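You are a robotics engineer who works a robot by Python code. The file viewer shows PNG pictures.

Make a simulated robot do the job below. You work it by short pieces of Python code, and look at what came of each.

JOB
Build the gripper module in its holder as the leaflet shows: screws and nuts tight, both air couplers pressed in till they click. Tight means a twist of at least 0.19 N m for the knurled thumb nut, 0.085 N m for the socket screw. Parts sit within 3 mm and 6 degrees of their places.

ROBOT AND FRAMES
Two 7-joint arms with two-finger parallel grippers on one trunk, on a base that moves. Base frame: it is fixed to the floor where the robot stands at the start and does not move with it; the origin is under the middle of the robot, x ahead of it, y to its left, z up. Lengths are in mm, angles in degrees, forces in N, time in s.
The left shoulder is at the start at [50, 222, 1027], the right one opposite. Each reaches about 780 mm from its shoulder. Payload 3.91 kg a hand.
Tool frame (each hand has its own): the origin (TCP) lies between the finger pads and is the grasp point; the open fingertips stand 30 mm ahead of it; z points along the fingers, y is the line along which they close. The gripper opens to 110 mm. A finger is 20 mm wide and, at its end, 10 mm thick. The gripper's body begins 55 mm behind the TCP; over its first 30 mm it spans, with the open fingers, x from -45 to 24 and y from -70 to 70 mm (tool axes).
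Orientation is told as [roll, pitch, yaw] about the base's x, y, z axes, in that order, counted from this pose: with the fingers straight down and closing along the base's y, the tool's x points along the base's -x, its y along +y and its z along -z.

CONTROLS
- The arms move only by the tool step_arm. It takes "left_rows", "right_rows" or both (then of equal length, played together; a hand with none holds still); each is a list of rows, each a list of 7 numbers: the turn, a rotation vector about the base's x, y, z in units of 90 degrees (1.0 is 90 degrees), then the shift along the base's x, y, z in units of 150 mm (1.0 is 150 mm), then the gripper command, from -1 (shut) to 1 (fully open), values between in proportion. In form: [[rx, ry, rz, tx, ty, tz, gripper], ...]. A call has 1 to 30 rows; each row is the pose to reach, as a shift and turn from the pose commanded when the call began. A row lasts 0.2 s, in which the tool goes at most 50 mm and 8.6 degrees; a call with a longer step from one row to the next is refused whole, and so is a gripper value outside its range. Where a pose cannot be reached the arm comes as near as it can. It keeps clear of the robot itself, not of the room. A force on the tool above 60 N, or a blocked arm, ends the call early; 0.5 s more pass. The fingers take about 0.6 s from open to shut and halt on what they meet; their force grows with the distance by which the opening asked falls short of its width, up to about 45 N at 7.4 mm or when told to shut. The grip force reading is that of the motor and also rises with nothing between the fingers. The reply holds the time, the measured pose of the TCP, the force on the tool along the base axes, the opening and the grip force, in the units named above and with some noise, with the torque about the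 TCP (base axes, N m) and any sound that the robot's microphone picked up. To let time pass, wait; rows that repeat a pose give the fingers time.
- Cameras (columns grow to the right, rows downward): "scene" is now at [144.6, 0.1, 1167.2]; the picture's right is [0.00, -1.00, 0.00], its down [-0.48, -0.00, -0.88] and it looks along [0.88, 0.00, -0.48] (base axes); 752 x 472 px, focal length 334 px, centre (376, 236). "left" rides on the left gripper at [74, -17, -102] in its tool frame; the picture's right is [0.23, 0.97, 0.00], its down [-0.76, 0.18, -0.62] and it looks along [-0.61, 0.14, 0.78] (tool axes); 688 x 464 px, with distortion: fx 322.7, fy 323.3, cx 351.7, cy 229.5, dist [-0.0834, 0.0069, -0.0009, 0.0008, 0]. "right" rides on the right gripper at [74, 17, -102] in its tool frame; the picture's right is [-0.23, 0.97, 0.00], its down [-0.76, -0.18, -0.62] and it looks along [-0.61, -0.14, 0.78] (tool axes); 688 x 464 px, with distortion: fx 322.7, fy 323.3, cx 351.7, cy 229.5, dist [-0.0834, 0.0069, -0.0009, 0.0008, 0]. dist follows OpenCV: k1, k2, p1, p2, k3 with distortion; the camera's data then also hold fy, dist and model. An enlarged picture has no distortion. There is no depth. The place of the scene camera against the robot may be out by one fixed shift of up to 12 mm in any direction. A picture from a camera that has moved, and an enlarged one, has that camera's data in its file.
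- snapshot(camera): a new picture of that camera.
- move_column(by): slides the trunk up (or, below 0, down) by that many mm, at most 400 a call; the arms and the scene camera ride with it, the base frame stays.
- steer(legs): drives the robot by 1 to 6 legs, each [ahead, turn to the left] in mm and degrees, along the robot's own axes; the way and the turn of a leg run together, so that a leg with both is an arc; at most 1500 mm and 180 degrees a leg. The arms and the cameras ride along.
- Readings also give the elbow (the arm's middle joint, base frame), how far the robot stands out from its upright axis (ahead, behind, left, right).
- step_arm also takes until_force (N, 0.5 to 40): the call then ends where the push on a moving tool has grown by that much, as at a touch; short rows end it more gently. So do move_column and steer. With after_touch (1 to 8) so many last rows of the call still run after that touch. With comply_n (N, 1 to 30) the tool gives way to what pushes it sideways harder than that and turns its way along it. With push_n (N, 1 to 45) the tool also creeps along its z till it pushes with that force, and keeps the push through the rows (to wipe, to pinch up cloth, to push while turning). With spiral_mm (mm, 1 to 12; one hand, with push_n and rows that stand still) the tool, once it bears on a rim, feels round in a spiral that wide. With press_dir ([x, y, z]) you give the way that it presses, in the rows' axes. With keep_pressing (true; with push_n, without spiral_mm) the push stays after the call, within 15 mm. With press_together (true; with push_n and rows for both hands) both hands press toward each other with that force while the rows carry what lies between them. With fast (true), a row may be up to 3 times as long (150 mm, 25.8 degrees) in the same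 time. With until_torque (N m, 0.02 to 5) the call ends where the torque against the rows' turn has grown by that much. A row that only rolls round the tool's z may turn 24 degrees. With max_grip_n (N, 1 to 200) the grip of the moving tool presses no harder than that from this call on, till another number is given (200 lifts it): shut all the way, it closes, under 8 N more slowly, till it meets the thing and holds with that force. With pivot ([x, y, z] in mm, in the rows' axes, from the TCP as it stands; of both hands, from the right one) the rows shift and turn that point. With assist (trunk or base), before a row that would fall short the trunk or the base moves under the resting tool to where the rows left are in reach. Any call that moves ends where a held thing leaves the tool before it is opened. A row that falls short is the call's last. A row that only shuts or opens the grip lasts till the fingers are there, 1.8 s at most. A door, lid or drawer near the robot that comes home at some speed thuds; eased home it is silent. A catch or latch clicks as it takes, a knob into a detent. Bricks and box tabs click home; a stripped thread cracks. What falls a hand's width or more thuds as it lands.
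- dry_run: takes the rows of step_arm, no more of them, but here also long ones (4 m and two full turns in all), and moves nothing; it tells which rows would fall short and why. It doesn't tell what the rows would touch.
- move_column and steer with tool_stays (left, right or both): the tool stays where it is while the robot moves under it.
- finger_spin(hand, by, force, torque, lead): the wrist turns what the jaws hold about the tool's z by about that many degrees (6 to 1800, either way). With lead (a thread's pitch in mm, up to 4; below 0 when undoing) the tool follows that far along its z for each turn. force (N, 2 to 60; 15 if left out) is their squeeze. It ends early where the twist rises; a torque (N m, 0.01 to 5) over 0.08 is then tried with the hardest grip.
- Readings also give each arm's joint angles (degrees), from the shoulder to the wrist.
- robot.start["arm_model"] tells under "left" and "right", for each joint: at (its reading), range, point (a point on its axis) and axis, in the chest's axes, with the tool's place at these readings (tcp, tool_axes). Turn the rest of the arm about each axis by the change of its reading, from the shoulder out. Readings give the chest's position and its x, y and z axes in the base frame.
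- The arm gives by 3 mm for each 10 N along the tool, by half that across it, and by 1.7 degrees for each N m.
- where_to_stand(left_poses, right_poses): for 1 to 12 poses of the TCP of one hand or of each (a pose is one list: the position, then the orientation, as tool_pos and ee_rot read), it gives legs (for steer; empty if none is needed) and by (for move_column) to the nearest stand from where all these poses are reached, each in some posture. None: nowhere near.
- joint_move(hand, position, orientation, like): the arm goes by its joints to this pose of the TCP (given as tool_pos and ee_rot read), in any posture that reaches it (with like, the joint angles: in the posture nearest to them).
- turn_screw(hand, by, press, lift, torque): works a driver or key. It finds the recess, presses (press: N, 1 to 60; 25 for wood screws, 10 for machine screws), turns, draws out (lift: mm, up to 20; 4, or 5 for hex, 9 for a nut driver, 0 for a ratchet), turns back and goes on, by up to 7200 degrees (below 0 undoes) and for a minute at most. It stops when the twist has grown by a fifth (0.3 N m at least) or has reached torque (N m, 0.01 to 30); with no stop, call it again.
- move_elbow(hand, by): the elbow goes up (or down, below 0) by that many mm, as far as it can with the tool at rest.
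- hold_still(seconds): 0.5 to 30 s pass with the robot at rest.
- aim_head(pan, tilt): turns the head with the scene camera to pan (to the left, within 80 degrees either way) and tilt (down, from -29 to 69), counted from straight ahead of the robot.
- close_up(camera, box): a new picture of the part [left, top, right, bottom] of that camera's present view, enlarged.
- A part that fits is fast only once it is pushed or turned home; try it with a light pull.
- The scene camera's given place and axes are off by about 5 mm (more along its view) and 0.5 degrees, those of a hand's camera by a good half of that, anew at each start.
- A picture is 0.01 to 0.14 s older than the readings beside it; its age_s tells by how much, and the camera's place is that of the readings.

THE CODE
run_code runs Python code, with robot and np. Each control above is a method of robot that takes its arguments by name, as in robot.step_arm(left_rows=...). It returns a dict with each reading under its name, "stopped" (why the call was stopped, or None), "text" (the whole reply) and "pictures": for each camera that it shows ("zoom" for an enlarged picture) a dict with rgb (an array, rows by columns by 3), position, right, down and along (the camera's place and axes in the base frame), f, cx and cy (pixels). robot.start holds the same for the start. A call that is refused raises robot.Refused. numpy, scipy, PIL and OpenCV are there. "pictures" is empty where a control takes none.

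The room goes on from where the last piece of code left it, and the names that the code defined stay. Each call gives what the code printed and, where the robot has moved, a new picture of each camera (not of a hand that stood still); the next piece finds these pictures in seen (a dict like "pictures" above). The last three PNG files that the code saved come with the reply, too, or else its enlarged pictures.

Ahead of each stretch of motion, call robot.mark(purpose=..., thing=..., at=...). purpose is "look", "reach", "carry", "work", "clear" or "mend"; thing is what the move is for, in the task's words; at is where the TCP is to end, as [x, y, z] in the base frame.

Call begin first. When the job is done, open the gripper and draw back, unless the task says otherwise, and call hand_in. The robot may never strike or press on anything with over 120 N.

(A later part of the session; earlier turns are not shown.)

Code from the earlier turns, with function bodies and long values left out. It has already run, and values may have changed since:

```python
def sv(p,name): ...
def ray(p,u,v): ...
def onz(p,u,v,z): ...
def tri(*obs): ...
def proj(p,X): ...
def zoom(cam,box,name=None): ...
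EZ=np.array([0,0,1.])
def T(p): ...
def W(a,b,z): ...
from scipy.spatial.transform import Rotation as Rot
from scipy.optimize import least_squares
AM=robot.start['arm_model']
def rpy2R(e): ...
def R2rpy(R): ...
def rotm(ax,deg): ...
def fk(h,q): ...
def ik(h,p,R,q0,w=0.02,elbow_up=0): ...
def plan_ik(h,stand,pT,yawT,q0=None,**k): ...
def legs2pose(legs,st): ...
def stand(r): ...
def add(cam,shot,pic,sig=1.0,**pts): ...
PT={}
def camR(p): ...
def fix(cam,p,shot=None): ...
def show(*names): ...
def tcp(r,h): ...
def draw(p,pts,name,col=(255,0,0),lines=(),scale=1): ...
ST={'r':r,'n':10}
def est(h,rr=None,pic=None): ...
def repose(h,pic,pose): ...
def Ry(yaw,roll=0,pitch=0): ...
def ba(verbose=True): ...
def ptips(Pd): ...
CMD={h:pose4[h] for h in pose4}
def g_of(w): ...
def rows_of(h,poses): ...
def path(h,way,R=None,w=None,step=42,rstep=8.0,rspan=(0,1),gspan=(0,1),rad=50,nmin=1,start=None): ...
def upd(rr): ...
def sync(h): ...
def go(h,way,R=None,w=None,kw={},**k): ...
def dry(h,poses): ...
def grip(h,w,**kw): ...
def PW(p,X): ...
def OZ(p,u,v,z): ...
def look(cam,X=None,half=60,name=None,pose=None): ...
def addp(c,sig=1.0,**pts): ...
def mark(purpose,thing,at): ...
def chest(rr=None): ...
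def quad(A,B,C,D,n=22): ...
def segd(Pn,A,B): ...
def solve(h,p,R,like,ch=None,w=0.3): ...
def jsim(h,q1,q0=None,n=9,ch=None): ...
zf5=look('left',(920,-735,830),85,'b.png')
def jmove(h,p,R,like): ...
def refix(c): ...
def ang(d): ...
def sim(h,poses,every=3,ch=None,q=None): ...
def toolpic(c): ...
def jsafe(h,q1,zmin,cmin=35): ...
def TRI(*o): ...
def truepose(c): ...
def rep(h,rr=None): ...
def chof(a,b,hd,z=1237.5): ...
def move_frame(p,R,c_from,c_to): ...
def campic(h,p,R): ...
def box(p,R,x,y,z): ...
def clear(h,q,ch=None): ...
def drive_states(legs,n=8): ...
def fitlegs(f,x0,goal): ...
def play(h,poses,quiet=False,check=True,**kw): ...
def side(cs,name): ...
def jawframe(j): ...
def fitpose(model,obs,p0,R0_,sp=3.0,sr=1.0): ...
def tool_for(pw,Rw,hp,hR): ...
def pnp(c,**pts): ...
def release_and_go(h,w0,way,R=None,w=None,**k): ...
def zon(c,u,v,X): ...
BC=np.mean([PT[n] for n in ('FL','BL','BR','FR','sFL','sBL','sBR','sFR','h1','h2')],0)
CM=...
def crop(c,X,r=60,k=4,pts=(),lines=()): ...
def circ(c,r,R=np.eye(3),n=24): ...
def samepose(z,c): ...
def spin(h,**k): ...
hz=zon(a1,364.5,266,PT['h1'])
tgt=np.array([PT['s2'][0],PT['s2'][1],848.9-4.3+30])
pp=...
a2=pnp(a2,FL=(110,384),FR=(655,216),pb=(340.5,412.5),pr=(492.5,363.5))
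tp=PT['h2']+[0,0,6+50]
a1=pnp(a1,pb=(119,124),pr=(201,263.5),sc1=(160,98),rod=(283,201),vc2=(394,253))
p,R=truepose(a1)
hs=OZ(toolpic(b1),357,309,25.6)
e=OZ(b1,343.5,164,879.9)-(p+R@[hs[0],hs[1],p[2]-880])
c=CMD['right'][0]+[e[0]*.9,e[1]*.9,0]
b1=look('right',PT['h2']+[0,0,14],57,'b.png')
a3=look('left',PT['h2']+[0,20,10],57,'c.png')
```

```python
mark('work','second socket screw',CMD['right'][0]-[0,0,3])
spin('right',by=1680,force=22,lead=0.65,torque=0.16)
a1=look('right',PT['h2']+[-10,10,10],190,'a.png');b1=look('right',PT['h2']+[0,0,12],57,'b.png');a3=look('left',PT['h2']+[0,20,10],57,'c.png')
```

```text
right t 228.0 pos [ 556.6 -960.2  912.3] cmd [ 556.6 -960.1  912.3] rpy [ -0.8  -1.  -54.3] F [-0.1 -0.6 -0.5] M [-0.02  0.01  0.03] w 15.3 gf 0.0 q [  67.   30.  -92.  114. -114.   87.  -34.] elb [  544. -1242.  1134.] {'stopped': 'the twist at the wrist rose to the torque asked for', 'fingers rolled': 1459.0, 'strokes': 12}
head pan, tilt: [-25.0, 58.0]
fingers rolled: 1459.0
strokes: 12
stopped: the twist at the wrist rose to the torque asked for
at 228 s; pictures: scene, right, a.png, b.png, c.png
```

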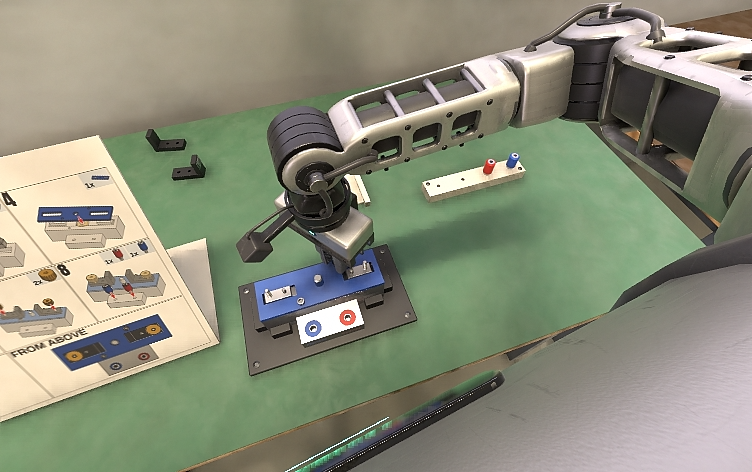

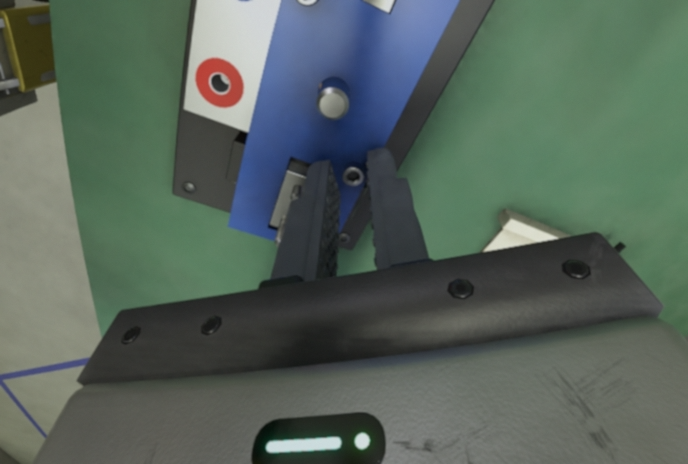

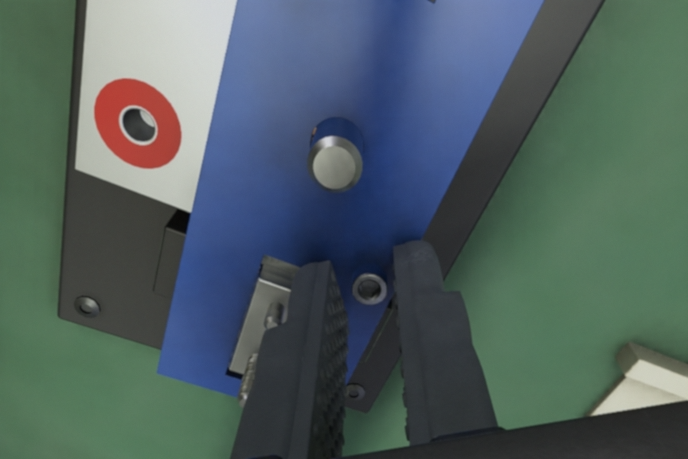

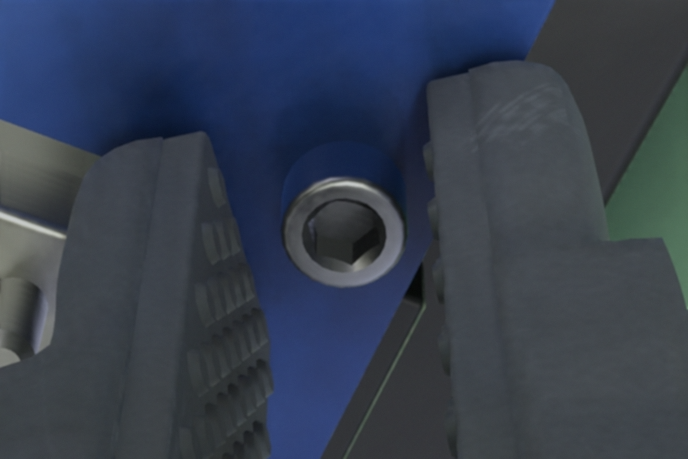

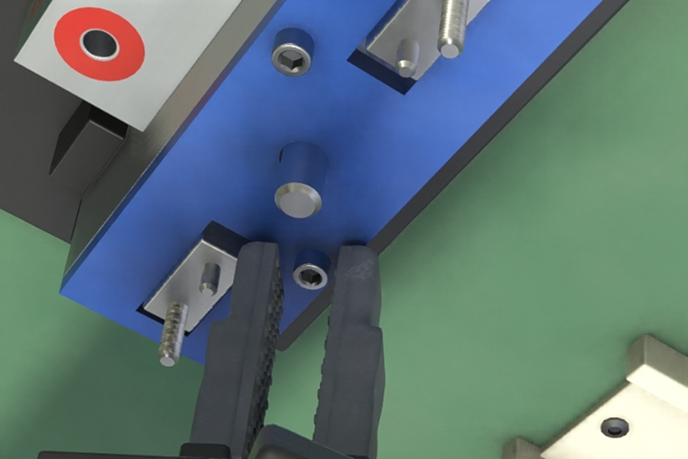

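```python
a3=pnp(a3,pr=(99.5,43.5),sc1=(291,60),vFR=(59,292),rod=(297,204))
print('head 2',zon(a3,310,277,PT['h2']),'RS',OZ(a3,169,361,PT['RS'][2])-BC);PT['sc2']=PT['h2']+[0,0,12.1]
sF=look('scene',(915,-730,838),62,'a.png')
def best(h,p,R,ch,j3=-138):
    c,Rc=ch;out=[]
    for j1 in (30,50,70,90,110,130):
        lo,hi=np.array(AM[h]['range']).T;lo=lo+4;hi=hi-4;lo[2]=j3
        def f(q):
            pp,RR,pts=fk(h,q);return np.r_[pp-Rc.T@(np.array(p)-c),300*Rot.from_matrix(RR@(Rc.T@R).T).as_rotvec(),0.01*(300-pts[3][2]),0.1*(q[0]-j1)]
        s=least_squares(f,[j1,85,-125,60,120,-55,30],bounds=(lo,hi));cc=clear(h,s.x,ch)
        print('   ',s.x.round(0),np.linalg.norm(s.fun[:6]).round(1),cc[1].round(0),cc[2]);out.append(s.x)
    return out
for st in [(178,-680,-76)]:
    ch=chof(*st);print(st)
    for nm,p,R in [('f1',(867.5,-764,868),Ry(-11)),('f1t',(867.5-10,-764,868),Ry(-11,0,-20)),('f2',(969.6-10,-682.7+2,868),Ry(-14,0,-20)),('f2',(969.6-15,-682.7+3,866),Ry(-14,0,-30)),('n1',(890,-544,860),Ry(0))]:
        print(nm);best('left',p,R,ch)
```

```text
pnp left rms 0.88 [-0.37 -0.02 -0.13 -0.   -0.03 -0.05]
head 2 (885.8, 0.3) RS [ -0.092 -67.811  28.679]
(178, -680, -76)
f1
    [ 30.  92. -73.  70. 110. -51.  36.] 0.0 [ 697. -611. 1234.] [ 84.  80. 166. 158. 142. 120.]
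    [ 50.  92. -92.  70. 109. -52.  36.] 0.0 [ 697. -609. 1231.] [ 81.  78. 166. 158. 142. 120.]
    [  70.   92. -110.   70.  108.  -52.   36.] 0.0 [ 696. -606. 1229.] [ 79.  76. 166. 158. 142. 120.]
    [  89.   93. -129.   70.  106.  -53.   37.] 0.0 [ 695. -604. 1225.] [ 76.  74. 166. 158. 142. 120.]
    [ 100.   93. -138.   70.  105.  -54.   37.] 0.0 [ 694. -601. 1222.] [ 73.  72. 166. 158. 142. 120.]
    [ 100.   93. -138.   70.  105.  -54.   37.] 0.1 [ 694. -601. 1222.] [ 73.  72. 166. 158. 142. 120.]
f1t
    [ 29.  99. -79.  91.  70. -31.  78.] 0.0 [ 691. -593. 1265.] [109.  58. 103. 128. 100. 115.]
    [ 49.  99. -96.  91.  69. -34.  76.] 0.0 [ 688. -581. 1255.] [101.  55. 103. 128. 100. 115.]
    [  68.  100. -112.   91.   67.  -38.   74.] 0.0 [ 685. -570. 1243.] [ 91.  51. 103. 128. 100. 115.]
    [  87.  102. -126.   91.   65.  -41.   71.] 0.0 [ 680. -558. 1228.] [ 78.  46. 103. 128. 100. 115.]
    [ 105.  106. -137.   91.   63.  -47.   67.] 0.0 [ 672. -544. 1206.] [ 57.  35. 103. 128. 100. 115.]
    [ 106.  106. -138.   91.   62.  -47.   67.] 0.1 [ 671. -543. 1204.] [ 56.  34. 103. 128. 100. 115.]
f2
    [ 29.  95. -90.  60. 129. -25.  13.] 0.0 [ 694. -600. 1242.] [ 91.  87. 206. 204. 155. 214.]
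    [  49.   95. -106.   60.  123.  -26.   15.] 0.0 [ 693. -594. 1238.] [ 87.  84. 206. 204. 155. 214.]
    [  69.   96. -122.   60.  118.  -28.   18.] 0.0 [ 690. -586. 1233.] [ 82.  80. 206. 204. 155. 214.]
    [  88.   98. -136.   60.  110.  -31.   20.] 0.0 [ 687. -576. 1224.] [ 75.  73. 206. 204. 155. 214.]
    [  91.   98. -138.   60.  109.  -32.   21.] 0.1 [ 686. -574. 1222.] [ 73.  72. 206. 204. 155. 214.]
    [  91.   99. -138.   60.  108.  -32.   21.] 0.3 [ 686. -573. 1222.] [ 73.  71. 205. 204. 155. 214.]
f2
    [ 29.  98. -94.  70.  94.  -9.  49.] 0.0 [ 692. -592. 1254.] [101.  80. 177. 186. 128. 200.]
    [  49.   98. -110.   70.   90.  -12.   50.] 0.0 [ 689. -581. 1248.] [ 96.  77. 177. 186. 128. 200.]
    [  68.  100. -124.   70.   86.  -15.   49.] 0.0 [ 684. -568. 1240.] [ 89.  71. 177. 186. 128. 200.]
    [  87.  103. -135.   70.   81.  -20.   47.] 0.0 [ 677. -552. 1226.] [ 76.  62. 177. 186. 128. 200.]
    [  93.  104. -138.   70.   79.  -22.   46.] 0.1 [ 674. -546. 1219.] [ 70.  57. 177. 186. 128. 200.]
    [  93.  104. -138.   70.   78.  -22.   46.] 0.3 [ 674. -545. 1219.] [ 70.  56. 177. 186. 128. 200.]
n1
    [  50.  100. -127.   56.  160.  -42.   -5.] 0.3 [ 684. -569. 1251.] [ 98.  88. 185. 179. 155. 150.]
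    [  50.  100. -127.   56.  160.  -42.   -5.] 0.0 [ 684. -569. 1251.] [ 98.  88. 185. 180. 155. 150.]
    [  68.  103. -136.   56.  146.  -44.    1.] 0.0 [ 676. -550. 1244.] [ 92.  81. 185. 180. 155. 150.]
    [  77.  106. -138.   56.  137.  -46.    5.] 0.3 [ 670. -537. 1238.] [ 87.  74. 185. 180. 155. 150.]
    [ 102.  115. -137.   56.  107.  -58.   14.] 0.0 [ 646. -503. 1199.] [ 48.  39. 185. 180. 155. 150.]
    [ 119.  123. -130.   56.   86.  -69.   15.] 0.0 [ 626. -492. 1155.] [  6.  -1. 185. 180. 155. 150.]
at 228 s; pictures: a.png
```

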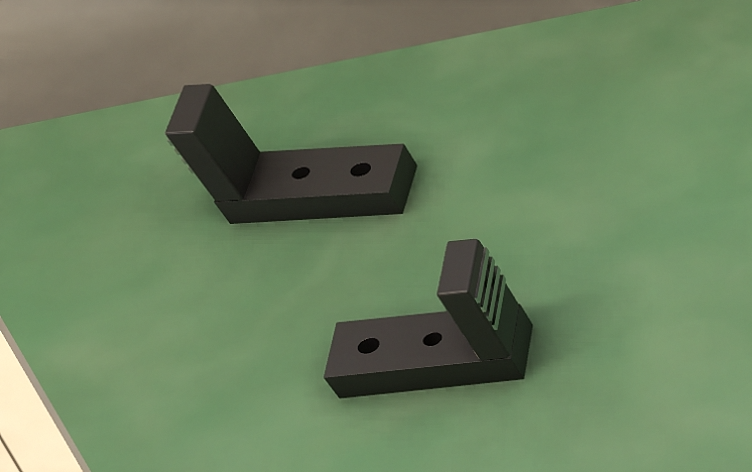

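```python
addp(sF,f1B=(368.5,345.5),f1s=(432.5,339),f2B=(360.5,169.5),f2s=(301,173),f1t=(460,266),f2t=(190,108),f1a=(324,376),f1b=(336,322),f2a=(389,192),f2b=(403,144))
addp(zf5,f1a=(409,69),f1b=(401,142),f2a=(359,302),f2b=(349,359))
ba(False);show('f1B','f1s','f1t','f1a','f1b','f2B','f2s','f2t','f2a','f2b')
sF=refix(sF);zf5=refix(zf5)
FR_={}
for f,top in (('f1',[(437,293),(473,291),(483,239),(447,241)]),('f2',[(165,133),(196,132),(213,84),(183,85)])):
    d=(PT[f+'a']+PT[f+'b'])/2-PT[f+'t'];d[2]=0;d/=np.linalg.norm(d);n_=np.cross(EZ,d);o=PT[f+'B'];FR_[f]=(o.copy(),ang(d))
    L=lambda X:np.array([(X-o)@d,(X-o)@n_,X[2]-o[2]]).round(1).tolist()
    print(f,ang(d),ang(PT[f+'B']-PT[f+'s']),{k:L(PT[f+k]) for k in 'stab'},[L(OZ(sF,*uv,PT[f+'t'][2]-.3)) for uv in top])
print('bottom',zon(sF,339,398,PT['f1a']),zon(sF,403,213,PT['f2a']))
chC=chof(176,-680,-76)
pk,Rk=np.array([205,-1045,1150.]),Ry(-22,0,-20)
print([PW(campic('right',pk,Rk),BC+[0,d,25]).round() for d in (90,0,-90)])
pkB,RkB=move_frame(pk,Rk,chC,chest());print(pkB,R2rpy(RkB))
c=CMD['right'][0]
ppR=path('right',[c+[0,0,70],pkB],RkB,w=110,rspan=(.25,1),gspan=(.25,1));dry('right',ppR);qRp=sim('right',ppR,every=4)
legsC=fitlegs(lambda x:[[-92,x[0]],[x[1],0],[0,x[2]]],[-100,-200,15],(176,-680,-76));print(legsC,np.round(drive_states(legsC,4)).tolist())
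qL=np.array(ST['r']['left_joint angles']);print(min(clear('left',qL,chof(*s))[2].min() for s in drive_states(legsC,8)),min(clear('right',qRp,chof(*s))[2].min() for s in drive_states(legsC,8)))
q1,e=solve('left',(867.5,-764,930),Ry(-11),[85,92,-115,75,100,-62,37],chC);print(q1.round());jsim('left',q1,ch=chC)
```

```text
rms 0.49 []
f1B [ 874.9 -723.6  829.5]
f1s [ 871.1 -743.2  829.6]
f1t [ 867.6 -764.1  858.7]
f1a [ 864.8 -710.   830.2]
f1b [ 888.4 -713.8  829.8]
f2B [ 960.5 -723.   829.7]
f2s [ 965.5 -703.3  829.3]
f2t [ 970.1 -682.9  858.9]
f2a [ 946.3 -731.7  829.4]
f2b [ 969.3 -737.   829.5]
f1 80.21 79.06 {'s': [-20.0, 0.4, 0.1], 't': [-41.2, 0.3, 29.2], 'a': [11.6, 12.3, 0.7], 'b': [12.0, -11.7, 0.3]} [[-35.7, 10.6, 28.9], [-46.6, 11.4, 28.9], [-46.8, -11.2, 28.9], [-35.7, -12.0, 28.9]]
f2 -103.49 -104.4 {'s': [-20.3, 0.3, -0.4], 't': [-41.2, 0.1, 29.2], 'a': [11.8, -11.8, -0.2], 'b': [11.6, 11.9, -0.1]} [[-46.2, -10.9, 28.9], [-36.2, -11.3, 28.9], [-36.8, 12.1, 28.9], [-46.6, 12.4, 28.9]]
bottom (820.1, 0.3) (819.7, 0.0)
[array([602., 109.]), array([535., 139.]), array([474., 166.])]
[ 578.76 -943.58 1148.4 ] [ -0.    -20.     60.227]
every row is in reach
0 [ 557. -960.  928.] [  69.   30.  -91.  115. -112.   89.  -34.] 0.1 elb [  548. -1244.  1138.] [433. 164. 154. 127. 120. 156.]
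4 [ 560. -958. 1004.] [  78.   31.  -86.  122. -105.   94.  -50.] 0.2 elb [  560. -1245.  1181.] [437. 192. 169. 128. 174. 158.]
8 [ 566. -953. 1052.] [  84.   33.  -84.  126. -102.   93.  -79.] 0.2 elb [  561. -1254.  1212.] [447. 226. 184. 144. 232. 156.]
12 [ 572. -948. 1101.] [  89.   36.  -79.  127.  -97.   90. -111.] 0.3 elb [  556. -1267.  1236.] [460. 262. 203. 178. 278. 155.]
16 [ 579. -944. 1148.] [  92.   38.  -72.  125.  -89.   88. -147.] 0.3 elb [  550. -1278.  1249.] [468. 297. 226. 217. 307. 155.]
[[-92.0, -102.1], [-186.0, 0.0], [0.0, 19.9]] [[191.0, -919.0, -19.0], [172.0, -907.0, -45.0], [159.0, -887.0, -70.0], [157.0, -865.0, -96.0], [161.0, -818.0, -96.0], [166.0, -772.0, -96.0], [171.0, -726.0, -96.0], [176.0, -680.0, -96.0], [176.0, -680.0, -91.0], [176.0, -680.0, -86.0], [176.0, -680.0, -81.0], [176.0, -680.0, -76.0]]
125.0 237.0
[  86.  100. -111.   76.   97.  -66.   39.]
0.0 [ 430. -886. 1177.] [ 698. -660. 1286.] [125. 146. 234. 237. 183. 231.]
0.12 [ 463. -924. 1171.] [ 699. -655. 1272.] [114. 132. 219. 221. 169. 222.]
0.25 [ 509. -953. 1153.] [ 700. -646. 1259.] [104. 120. 197. 197. 150. 203.]
0.38 [ 565. -970. 1123.] [ 699. -636. 1248.] [ 95. 110. 172. 171. 127. 181.]
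0.5 [ 627. -970. 1083.] [ 698. -625. 1240.] [ 88. 102. 146. 148. 102. 158.]
0.62 [ 691. -950. 1038.] [ 695. -612. 1234.] [ 83.  93. 128. 135.  77. 143.]
0.75 [ 755. -908.  994.] [ 692. -599. 1230.] [ 80.  87. 124. 136.  65. 145.]
0.88 [ 815. -845.  956.] [ 688. -586. 1230.] [ 80.  85. 138. 155.  78. 137.]
1.0 [ 868. -764.  930.] [ 684. -572. 1233.] [ 82.  85. 168. 191. 115. 141.]
at 228 s; pictures: scene
```

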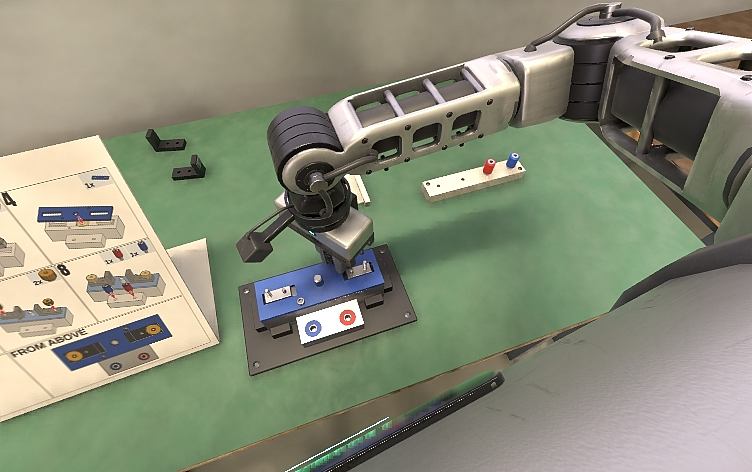

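```python
pk,Rk=np.array([205,-1025,1150.]),Ry(-9,0,-29)
print([PW(campic('right',pk,Rk),BC+[0,d,25]).round() for d in (90,0,-90)])
pkB,RkB=move_frame(pk,Rk,chC,chest())
mark('clear','second socket screw',pkB)
go('right',[c+[0,0,70],pkB],RkB,w=110,rspan=(.22,1),gspan=(.25,1))
g1=PT['f1B']+rotm(EZ,79.8)@[-41.6,0,0];g1[2]=868
mark('reach','first finger',g1)
r=upd(robot.steer(legs=legsC));print(stand(r),r['stopped']);sync('left');sync('right')
assert not r['stopped']
r=upd(robot.aim_head(pan=45,tilt=54))
tp=g1+[0,0,45]
q1,e=solve('left',tp,Ry(-10.2),[82,92,-115,75,100,-62,37]);print(q1.round())
if jsafe('left',q1,905,45): jmove('left',tp,Ry(-10.2),q1)
print(clear('left',ST['r']['left_joint angles']))
a1=look('left',g1+[0,15,-30],110,'a.png');a2=look('scene',BC+[-10,0,5],85,'b.png');a3=look('right',BC+[-5,0,10],85,'c.png')
```

```text
[array([527., 114.]), array([467., 132.]), array([410., 149.])]
right t 232.3 pos [ 558.8 -941.5 1149.3] cmd [ 558.9 -940.9 1148.4] rpy [ -0.2 -28.8  73.3] F [-0.5 -0.1  0. ] M [ 0.01  0.02 -0.01] w 109.9 gf 0.1 q [  91.   44.  -73.  131.  -88.   76. -159.] elb [  530. -1309.  1247.] 
(array([ 173.1, -682.9]), -76.1) None
[  83.   98. -113.   73.  100.  -63.   39.]
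min z 912.8921473658895 min clear 69.0
left t 244.2 pos [ 868.  -764.8  912.5] cmd [ 867.6 -764.5  913. ] rpy [ -0.   -0.2 -10.3] F [-0.1 -0.3 -0.3] M [-0.01  0.03  0.  ] w 100.9 gf 0.1 q [  91.   98. -118.   74.   98.  -63.   39.] elb [ 686. -580. 1231.] 
(array([ 867.335, -765.378,  914.757]), array([ 684.03 , -581.303, 1231.782]), array([ 82.,  82., 167., 191., 121., 134.]))
at 244 s; pictures: scene, right, left, a.png, b.png, c.png
```

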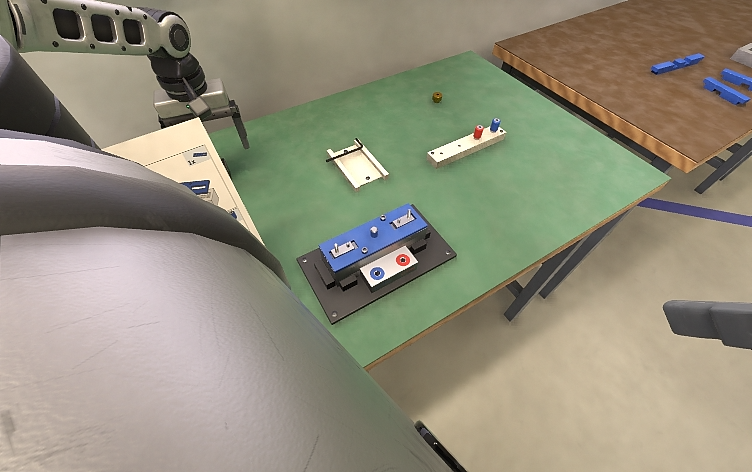

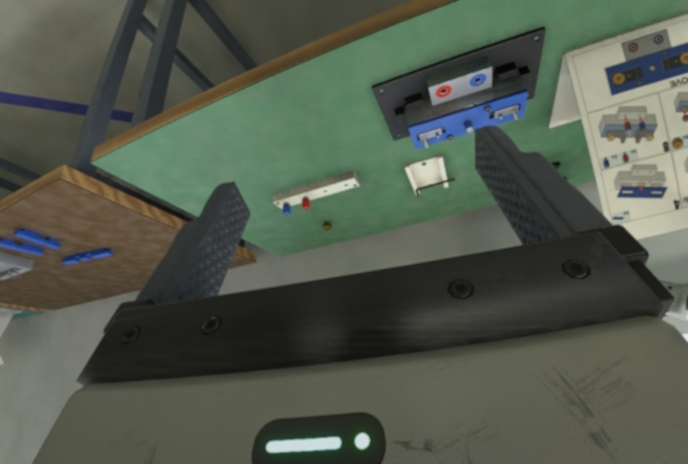

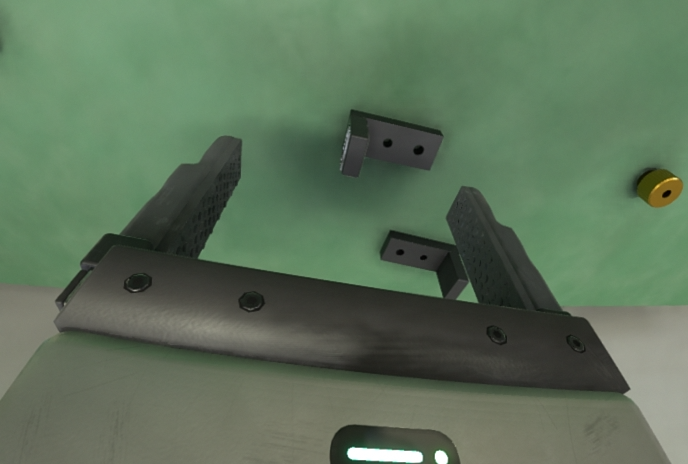

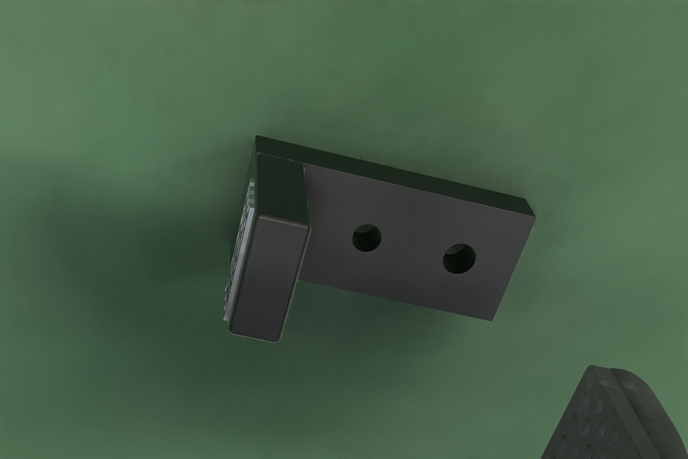

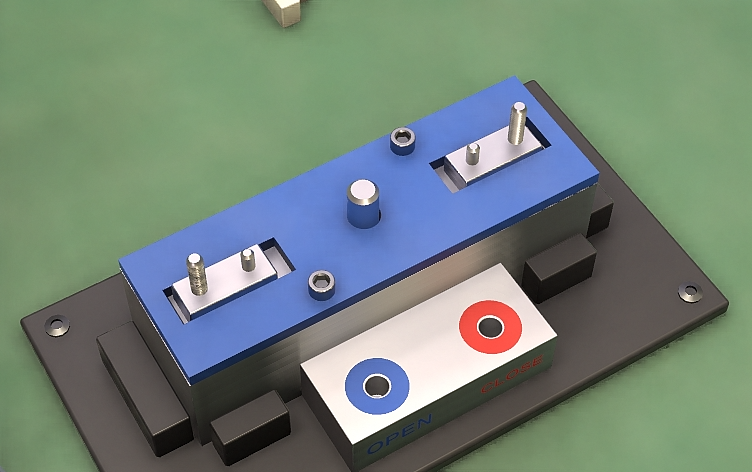

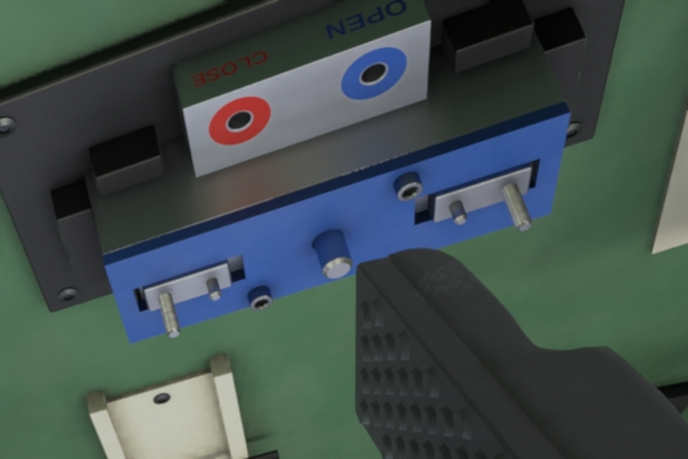

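```python
addp(a1,f1B=(459.5,258.5),f1s=(367,238),f1a=(536,217),f1b=(493,321),f1t=(268,282))
addp(a2,pb=(377,385.5),pr=(490.5,327),rod=(363,189),LS=(194,257),LP=(247,252.5),RS=(520,106),RP=(473.5,146.5),sc1=(321,278.5),sc2=(403,135),vFL=(190,378),vBL=(118,261),vBR=(513,77),vFR=(600,175))
addp(a3,pb=(374,73),pr=(240,120),rod=(338,270),LS=(524,226),LP=(460.5,220),RS=(173,334),RP=(215,296.5),sc1=(410,191),sc2=(261,302),vFL=(570,113),vBL=(551,214),vBR=(130,343),vFR=(105,264))
ba();print({n:(PT[n]-BC).round(1) for n in ('LS','LP','RS','RP','rod','sc1','sc2','vFL','vBR')});show('f1B','f1s','f1t')
a1=refix(a1);p,R=truepose(a1)
top=np.array([OZ(a1,*uv,858.5) for uv in [(258,216),(310,227),(279,342),(228,333)]]);fa=ang(OZ(a1,536,217,829.5)-OZ(a1,256,151,829.5));print(top,top.mean(0),fa,ang(OZ(a1,459.5,258.5,829.5)-OZ(a1,367,238,829.5)),p)
print('holes',np.linalg.norm(OZ(a1,443,258,829.5)-OZ(a1,476,259,829.5)),np.linalg.norm(OZ(a1,352.5,237,829.5)-OZ(a1,381.5,239,829.5)))
tgt=np.r_[top.mean(0)[:2],868.5];off=CMD['left'][0]-p
go('left',[tgt+off*.8],Ry(fa-90),w=24,step=22,gspan=(0,.7))
grip('left',0)
a1=look('left',tgt+[0,15,-30],130,'a.png')
hov=np.r_[PT['LS'][:2]+[0,-41.3],902.4+4+48.6]
pp=path('left',[CMD['left'][0]+[0,0,75],(770,-895,985),hov+[0,0,28],hov],Ry(0),rad=(35,80,13),step=38,rspan=(.1,.8));dry('left',pp);sim('left',pp,every=2)
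```

```text
rms 0.51 []
scene [-1.29  6.66  9.42 -0.01  0.14 -0.29]
left [-1.26  0.35  0.23  0.32  0.22  0.12]
right [-0.26  2.5   1.11  0.   -0.02  0.09]
{'LS': array([ 0.6, 68.6, 28.3]), 'LP': array([ 0.2, 48.7, 16.9]), 'RS': array([ -0.1, -68.1,  28.3]), 'RP': array([ -0.1, -48.1,  16.1]), 'rod': array([ 0.3,  0.4, 21.9]), 'sc1': array([-20.4,  30.2,  11.6]), 'sc2': array([ 21.4, -30.1,  11.4]), 'vFL': array([-29.6,  87.7,   6.8]), 'vBR': array([ 29.4, -87.7,   5.2])}
f1B [ 874.8 -723.5  829.6]
f1s [ 871.2 -743.2  829.6]
f1t [ 867.8 -764.   858.6]
[[ 855.835 -766.267  858.5  ]
 [ 857.345 -757.301  858.5  ]
 [ 879.801 -761.183  858.5  ]
 [ 878.384 -770.671  858.5  ]] [ 867.842 -763.855  858.5  ] 79.64 79.89 [ 867.851 -765.249  913.019]
holes 6.865520486084742 5.962769351181813
left t 245.6 pos [ 868.7 -763.9  867.5] cmd [ 867.6 -763.3  868.5] rpy [ -0.   -0.2 -10.3] F [0.5 0.5 0.9] M [0.04 0.03 0.01] w 24.1 gf 0.1 q [  86.   92. -126.   68.  108.  -53.   36.] elb [ 691. -610. 1227.] 
left t 246.1 pos [ 868.7 -763.7  867.3] cmd [ 867.6 -763.3  868.5] rpy [ -0.   -0.2 -10.3] F [-0.2  1.1  0.1] M [-0.02  0.   -0.03] w 8.9 gf 45.0 q [  86.   92. -126.   68.  108.  -53.   36.] elb [ 691. -610. 1227.] 
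every row is in reach
0 [ 868. -763.  882.] [  87.   94. -124.   70.  105.  -56.   37.] 0.3 elb [ 690. -601. 1231.] [ 81.  77. 169. 168. 136. 123.]
2 [ 861. -772.  940.] [  90.  100. -113.   77.   95.  -68.   42.] 0.6 elb [ 681. -573. 1234.] [ 84.  86. 162. 184. 107. 141.]
4 [ 820. -827.  964.] [  92.   98. -108.   87.   91.  -74.   58.] 0.4 elb [ 685. -585. 1235.] [ 84.  87. 132. 144.  85. 138.]
6 [ 768. -877.  979.] [  93.   94. -107.   96.   89.  -77.   73.] 0.4 elb [ 692. -607. 1236.] [ 86.  79. 114. 103. 101. 137.]
8 [ 697. -897.  984.] [  93.   92. -106.  109.   86.  -78.   90.] 0.4 elb [ 694. -615. 1237.] [ 86.  63.  94.  65. 125. 112.]
10 [ 623. -900.  984.] [  93.   89. -107.  121.   83.  -78.  108.] 0.4 elb [ 696. -628. 1237.] [ 87.  56.  91.  51. 156.  98.]
12 [ 551. -902.  983.] [  92.   83. -108.  131.   80.  -78.  126.] 0.4 elb [ 700. -663. 1237.] [ 87.  64. 117.  81. 200. 103.]
14 [ 536. -903.  955.] [  88.   79. -110.  131.   75.  -74.  131.] 0.1 elb [ 700. -682. 1232.] [ 82.  52. 117.  82. 201. 103.]
at 246 s; pictures: scene, left, a.png
```

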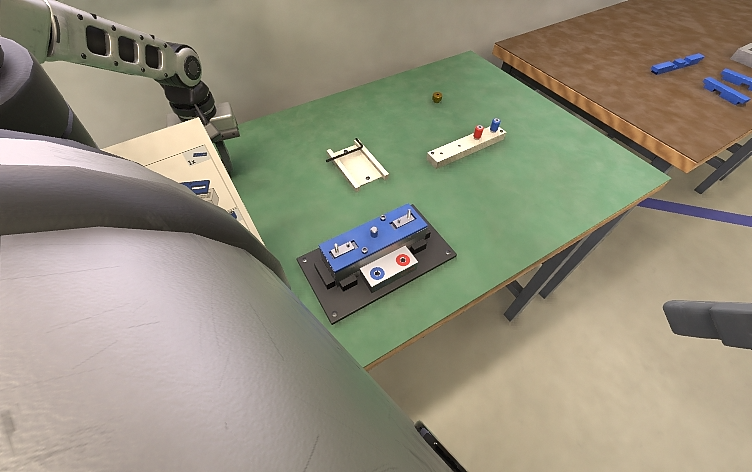

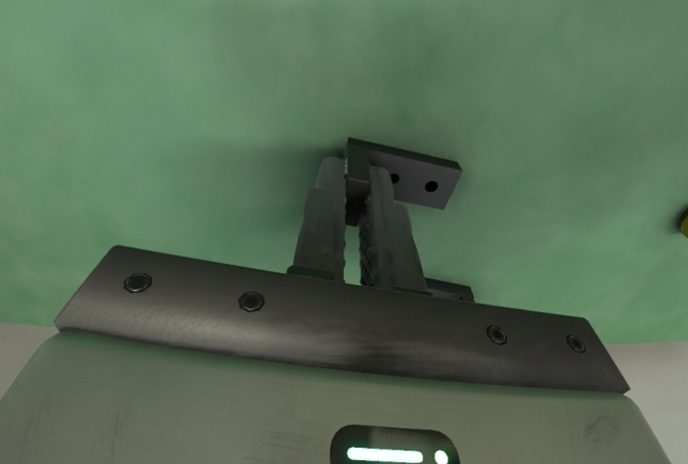

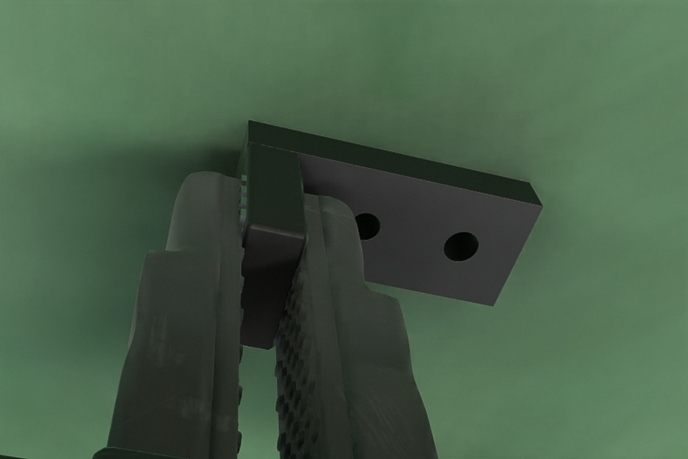

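```python
FM=dict(B=(0,0,0),s=(-20,0,0),oP=(12,12,0),oM=(12,-12,0),oP0=(12,12,-9.8),oM0=(12,-12,-9.8),iP0=(-46,12,-9.8),iM0=(-46,-12,-9.8),iP=(-46,12,0),iM=(-46,-12,0),t=(-41,0,29))
R_in=Ry(0).T@rotm(EZ,90)
hp,hR=fitpose(FM,[(toolpic(a1),dict(B=(461.5,246.5),oP=(543,207),oM=(494,306),oP0=(529,182),iP0=(249,120)))],np.array([0,41,38.3]),R_in,sp=1,sr=.7)
tp,tR=tool_for(np.r_[(PT['LS'][:2]+PT['LP'][:2])/2+[0,10],882.7+9.8],rotm(EZ,90),hp,R_in);print(tp)
mark('carry','first finger',tp)
hov=tp+[0,0,24]
go('left',[CMD['left'][0]+[0,0,75],(770,-905,985),hov+[0,-8,28],hov],tR,rad=(35,80,13),step=38,rspan=(.1,.8))
print(clear('left',ST['r']['left_joint angles']))
a1=look('left',BC+[-15,35,10],190,'a.png');a2=look('scene',BC+[-10,30,20],70,'b.png');a3=look('right',BC+[-10,30,20],62,'c.png')
```

```text
fit rms 0.56 d [ 1.11  0.11  0.61  0.11  0.09 -0.07]
[ 536.667 -902.542  931.406]
left t 249.6 pos [ 536.9 -903.   953.7] cmd [ 536.7 -902.5  955.4] rpy [ 0.  -0.2  0.1] F [ 0.   0.  -0.3] M [-0.06  0.03 -0.02] w 8.9 gf 44.6 q [  85.   79. -107.  131.   74.  -74.  131.] elb [ 700. -679. 1226.] 
(array([ 536.335, -903.192,  954.833]), array([ 699.973, -681.027, 1229.248]), array([ 80.,  51., 118.,  82., 201., 103.]))
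at 250 s; pictures: scene, left, a.png, b.png, c.png
```

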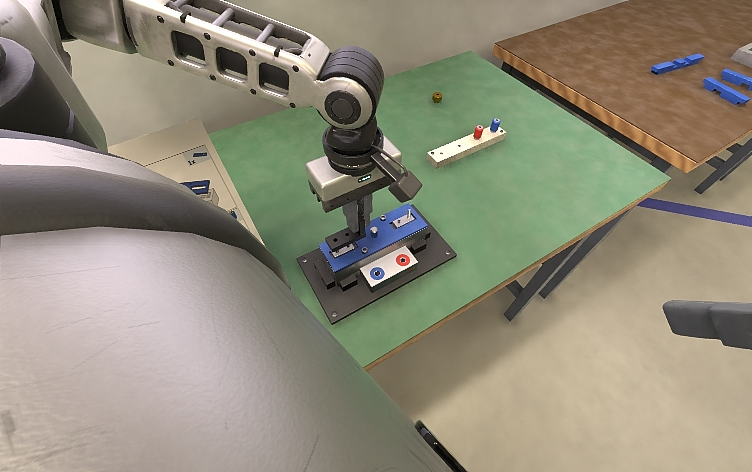

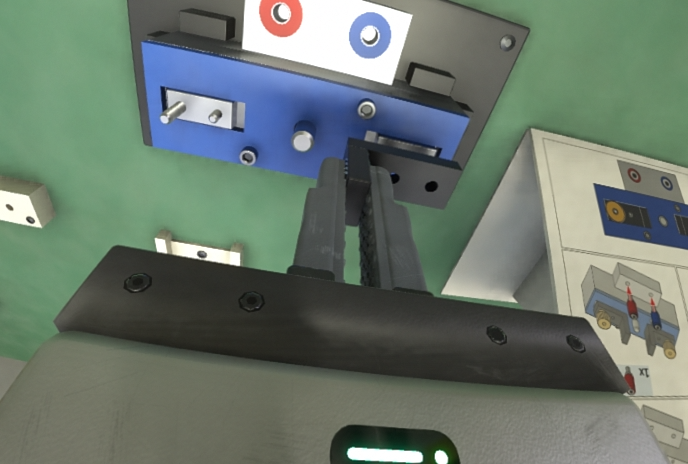

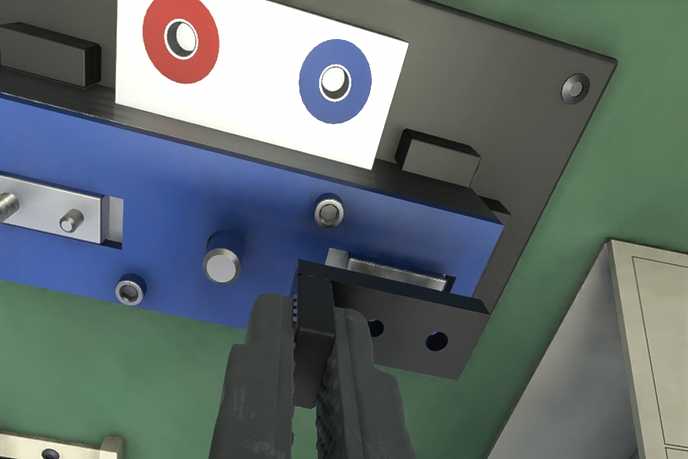

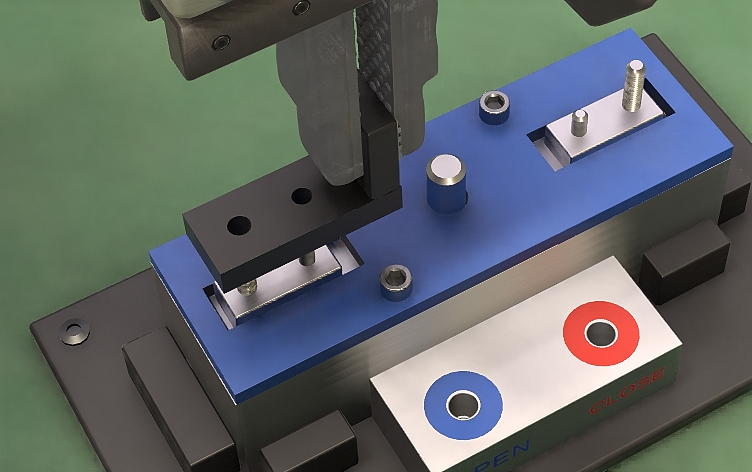

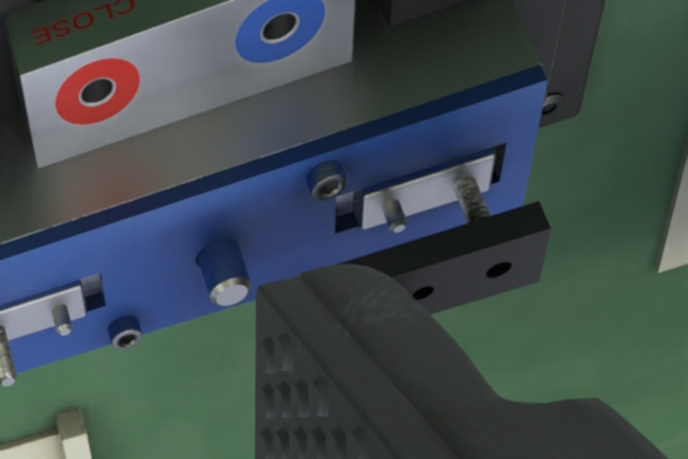

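```python
for k,v in CM.items():
    if k[0] in 'FB': PT['v'+k]=BC+np.array(v)+[-.1,-.1,6.1]
a1=pnp(a1,pb=(335,81.5),pr=(181,38.5),sc1=(329,213.5),sc2=(128,292.5),rod=(221,268),RP=(67,225))
a2=pnp(a2,pb=(463,404.5),pr=(601,333.5),sc1=(396,275),sc2=(495,101.5),rod=(446,166),RS=(636.5,65),RP=(580.5,114))
a3=pnp(a3,pb=(280,26.5),pr=(97.5,91.5),sc1=(329,187),sc2=(127,339),rod=(231,294),LP=(399,227.5),RP=(64.5,331))
jp,jR=fitpose(FM,[(a1,dict(B=(436.5,341.5),oP=(491,315),oM=(458,380),oP0=(481,299),iP0=(299,259))),(a2,dict(B=(239,225.5),s=(301.5,196),oM=(182,213),oP=(221,275),oP0=(223,293),iP0=(402,206))),(a3,dict(B=(499,269.5),s=(423,293),oP=(550,229),oM=(540,282),oP0=(540,200)))],np.r_[PT['LS'][:2],915.5],rotm(EZ,90))
eS=(PT['LS']-(jp+jR@[0,0,-9.8]))[:2];eP=(PT['LP']-(jp+jR@[-20,0,-9.8]))[:2];e=(eS+eP)/2;print(eS,eP)
assert np.abs(e).max()<2.5
c=CMD['left'][0]+[e[0]*.85,e[1]*.85,0]
go('left',[c-[0,0,2],c-[0,0,28]],rad=1,step=7,kw=dict(until_force=6))
a1=look('left',BC+[-15,35,10],190,'a.png');a2=look('scene',BC+[-10,30,20],70,'b.png');a3=look('right',BC+[-10,30,20],62,'c.png')
```

```text
pnp left rms 0.43 [ 0.51 -0.49 -0.14  0.04  0.02  0.01]
  pnp scene rms 0.49 [-0.03  0.13 -0.34  0.    0.01 -0.12]
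  pnp right rms 0.73 [ 0.03  0.09  0.41 -0.02 -0.01  0.02]
  fit rms 0.84 d [-0.75 -0.12 -0.79  0.18 -0.26  0.43]
[0.708 0.089] [0.211 0.093]
left t 252.6 pos [ 538.1 -902.8  932.2] cmd [ 537.9 -903.   931.9] rpy [ 0.  -0.2  0.1] F [0.3 0.1 0.8] M [ 0.02 -0.05  0.01] w 8.9 gf 44.5 q [  82.   78. -109.  129.   71.  -71.  131.] elb [ 701. -687. 1224.] {'stopped': "stopped in row 12 (left hand): the force on the tool changed by as much as was asked; the commanded pose now lies on the row's line, as far along as the tool got"}
at 253 s; pictures: scene, left, a.png, b.png, c.png
```

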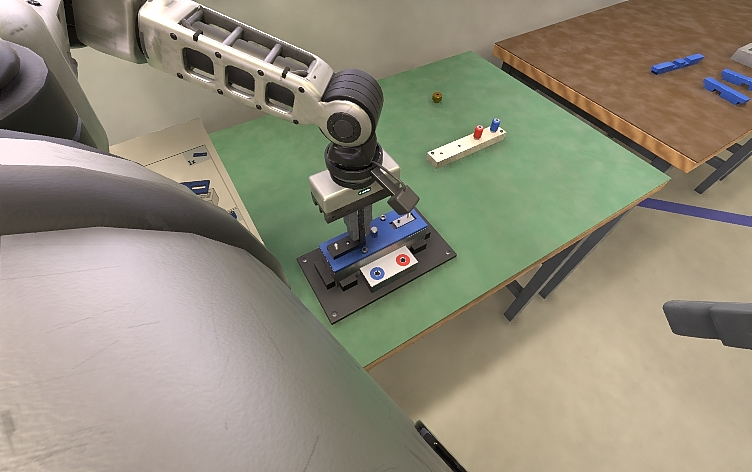

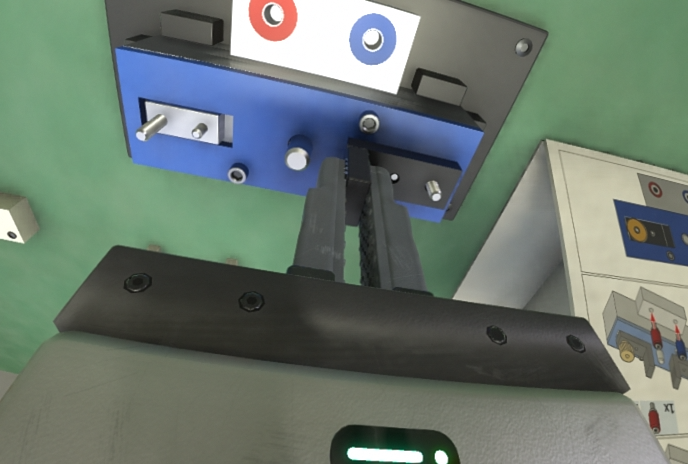

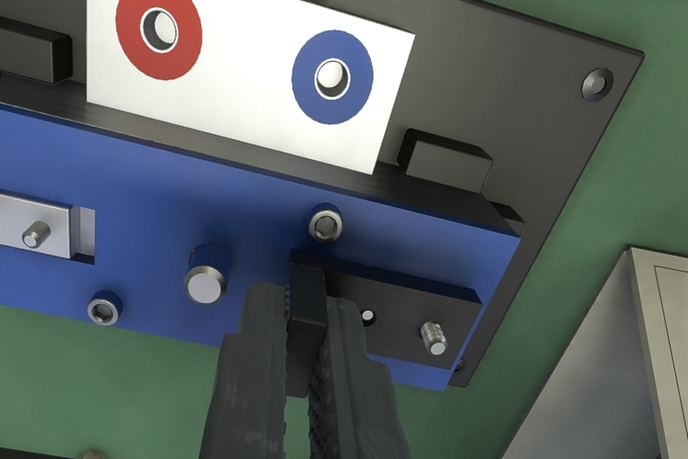

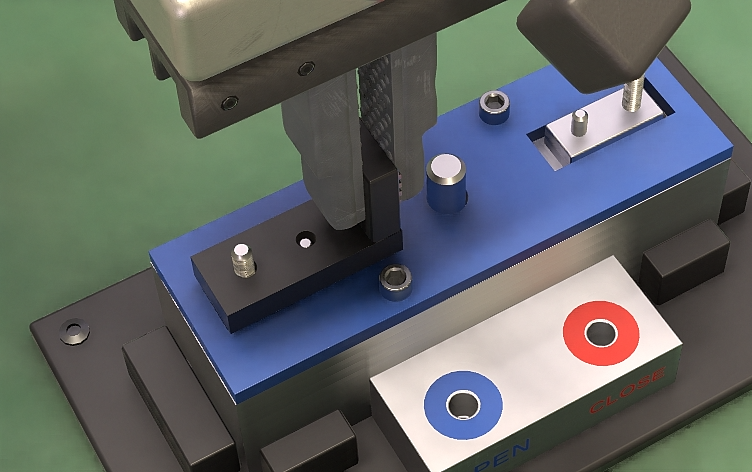

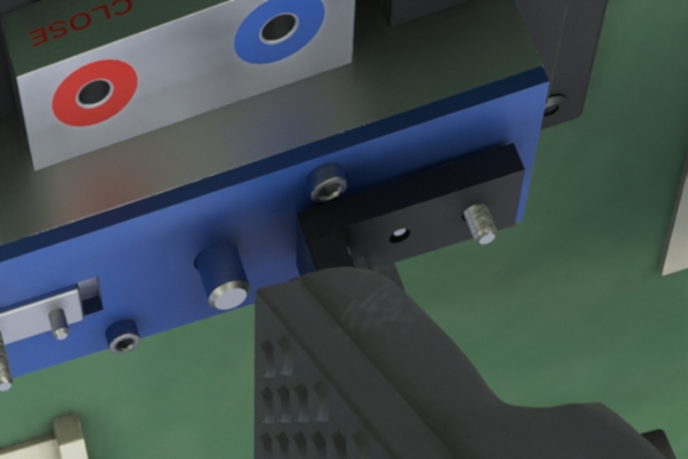

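```python
def minclear(h,poses,q=None,ch=None):
    q=np.array(ST['r'][h+'_joint angles']) if q is None else np.array(q,float);m=1e9
    for p,R,g in poses:
        q,e=solve(h,p,R,q,ch);m=min(m,clear(h,q,ch)[2].min())
    return m
R2=Ry(-13.8,0,-14);g2=np.r_[PT['f2t'][:2],849]-R2[:,2]*20.5;print(g2)
c=CMD['left'][0]
way=[c+[0,0,55],(760,-915,985),g2+[-10,-10,75],g2+[0,0,42]]
pp=path('left',way,R2,w=26,rad=(22,90,16),rspan=(.4,.9));sim('left',pp,every=2)
assert minclear('left',pp)>35
mark('clear','first finger',c+[0,0,55])
grip('left',19)
mark('reach','second finger',g2)
go('left',way,R2,w=26,rad=(22,90,16),rspan=(.4,.9))
print(clear('left',ST['r']['left_joint angles']))
a1=look('left',PT['f2s']+[0,0,8],120,'a.png');aN=look('left',PT['n1'],57,'b.png')
```

```text
[ 965.373 -681.609  868.891]
0 [ 538. -903.  948.] [  84.   79. -107.  130.   73.  -73.  130.] 0.1 elb [ 700. -681. 1227.] [ 78.  47. 115.  79. 197. 102.]
2 [ 579. -905.  987.] [  89.   85. -103.  128.   81.  -79.  120.] 0.4 elb [ 699. -650. 1236.] [ 86.  62. 109.  70. 186. 102.]
4 [ 661. -910.  986.] [  89.   89. -102.  114.   84.  -78.  101.] 0.4 elb [ 696. -630. 1237.] [ 87.  61. 100.  62. 150. 112.]
6 [ 743. -900.  983.] [  90.   90. -102.   99.   87.  -77.   84.] 0.4 elb [ 695. -622. 1237.] [ 87.  74. 115.  92. 127. 136.]
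8 [ 812. -856.  974.] [  89.   96. -103.   91.   85.  -73.   68.] 0.3 elb [ 688. -595. 1237.] [ 87.  87. 126. 129.  96. 153.]
10 [ 866. -794.  963.] [  88.  102. -106.   85.   85.  -66.   53.] 0.4 elb [ 678. -564. 1238.] [ 87.  89. 145. 172.  96. 163.]
12 [ 920. -732.  951.] [  88.  105. -110.   74.   89.  -59.   35.] 0.6 elb [ 671. -549. 1237.] [ 86.  88. 184. 211. 144. 203.]
14 [ 961. -686.  926.] [  91.  102. -121.   59.  102.  -51.   18.] 1.4 elb [ 677. -564. 1231.] [ 81.  84. 219. 246. 191. 232.]
15 [ 965. -682.  911.] [  91.   99. -127.   55.  108.  -47.   15.] 1.2 elb [ 682. -575. 1229.] [ 79.  83. 224. 240. 202. 232.]
left t 253.9 pos [ 537.7 -902.   931.3] cmd [ 537.9 -903.   931.9] rpy [ 0.  -0.2  0.1] F [0.2 1.4 0.1] M [ 0.02 -0.02 -0.02] w 18.9 gf 0.0 q [  82.   78. -109.  129.   71.  -71.  131.] elb [ 697. -686. 1222.] 
left t 257.6 pos [ 964.7 -681.4  909.5] cmd [ 965.4 -681.6  910.9] rpy [ -0.  -13.9 -14.1] F [-0.   1.   0.3] M [ 0.02 -0.01  0.03] w 24.9 gf 0.0 q [  86.   99. -124.   55.  111.  -47.   14.] elb [ 684. -578. 1231.] 
(array([ 966.135, -681.468,  910.541]), array([ 683.936, -577.822, 1229.978]), array([ 80.,  85., 226., 241., 204., 233.]))
at 258 s; pictures: scene, left, a.png, b.png
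```

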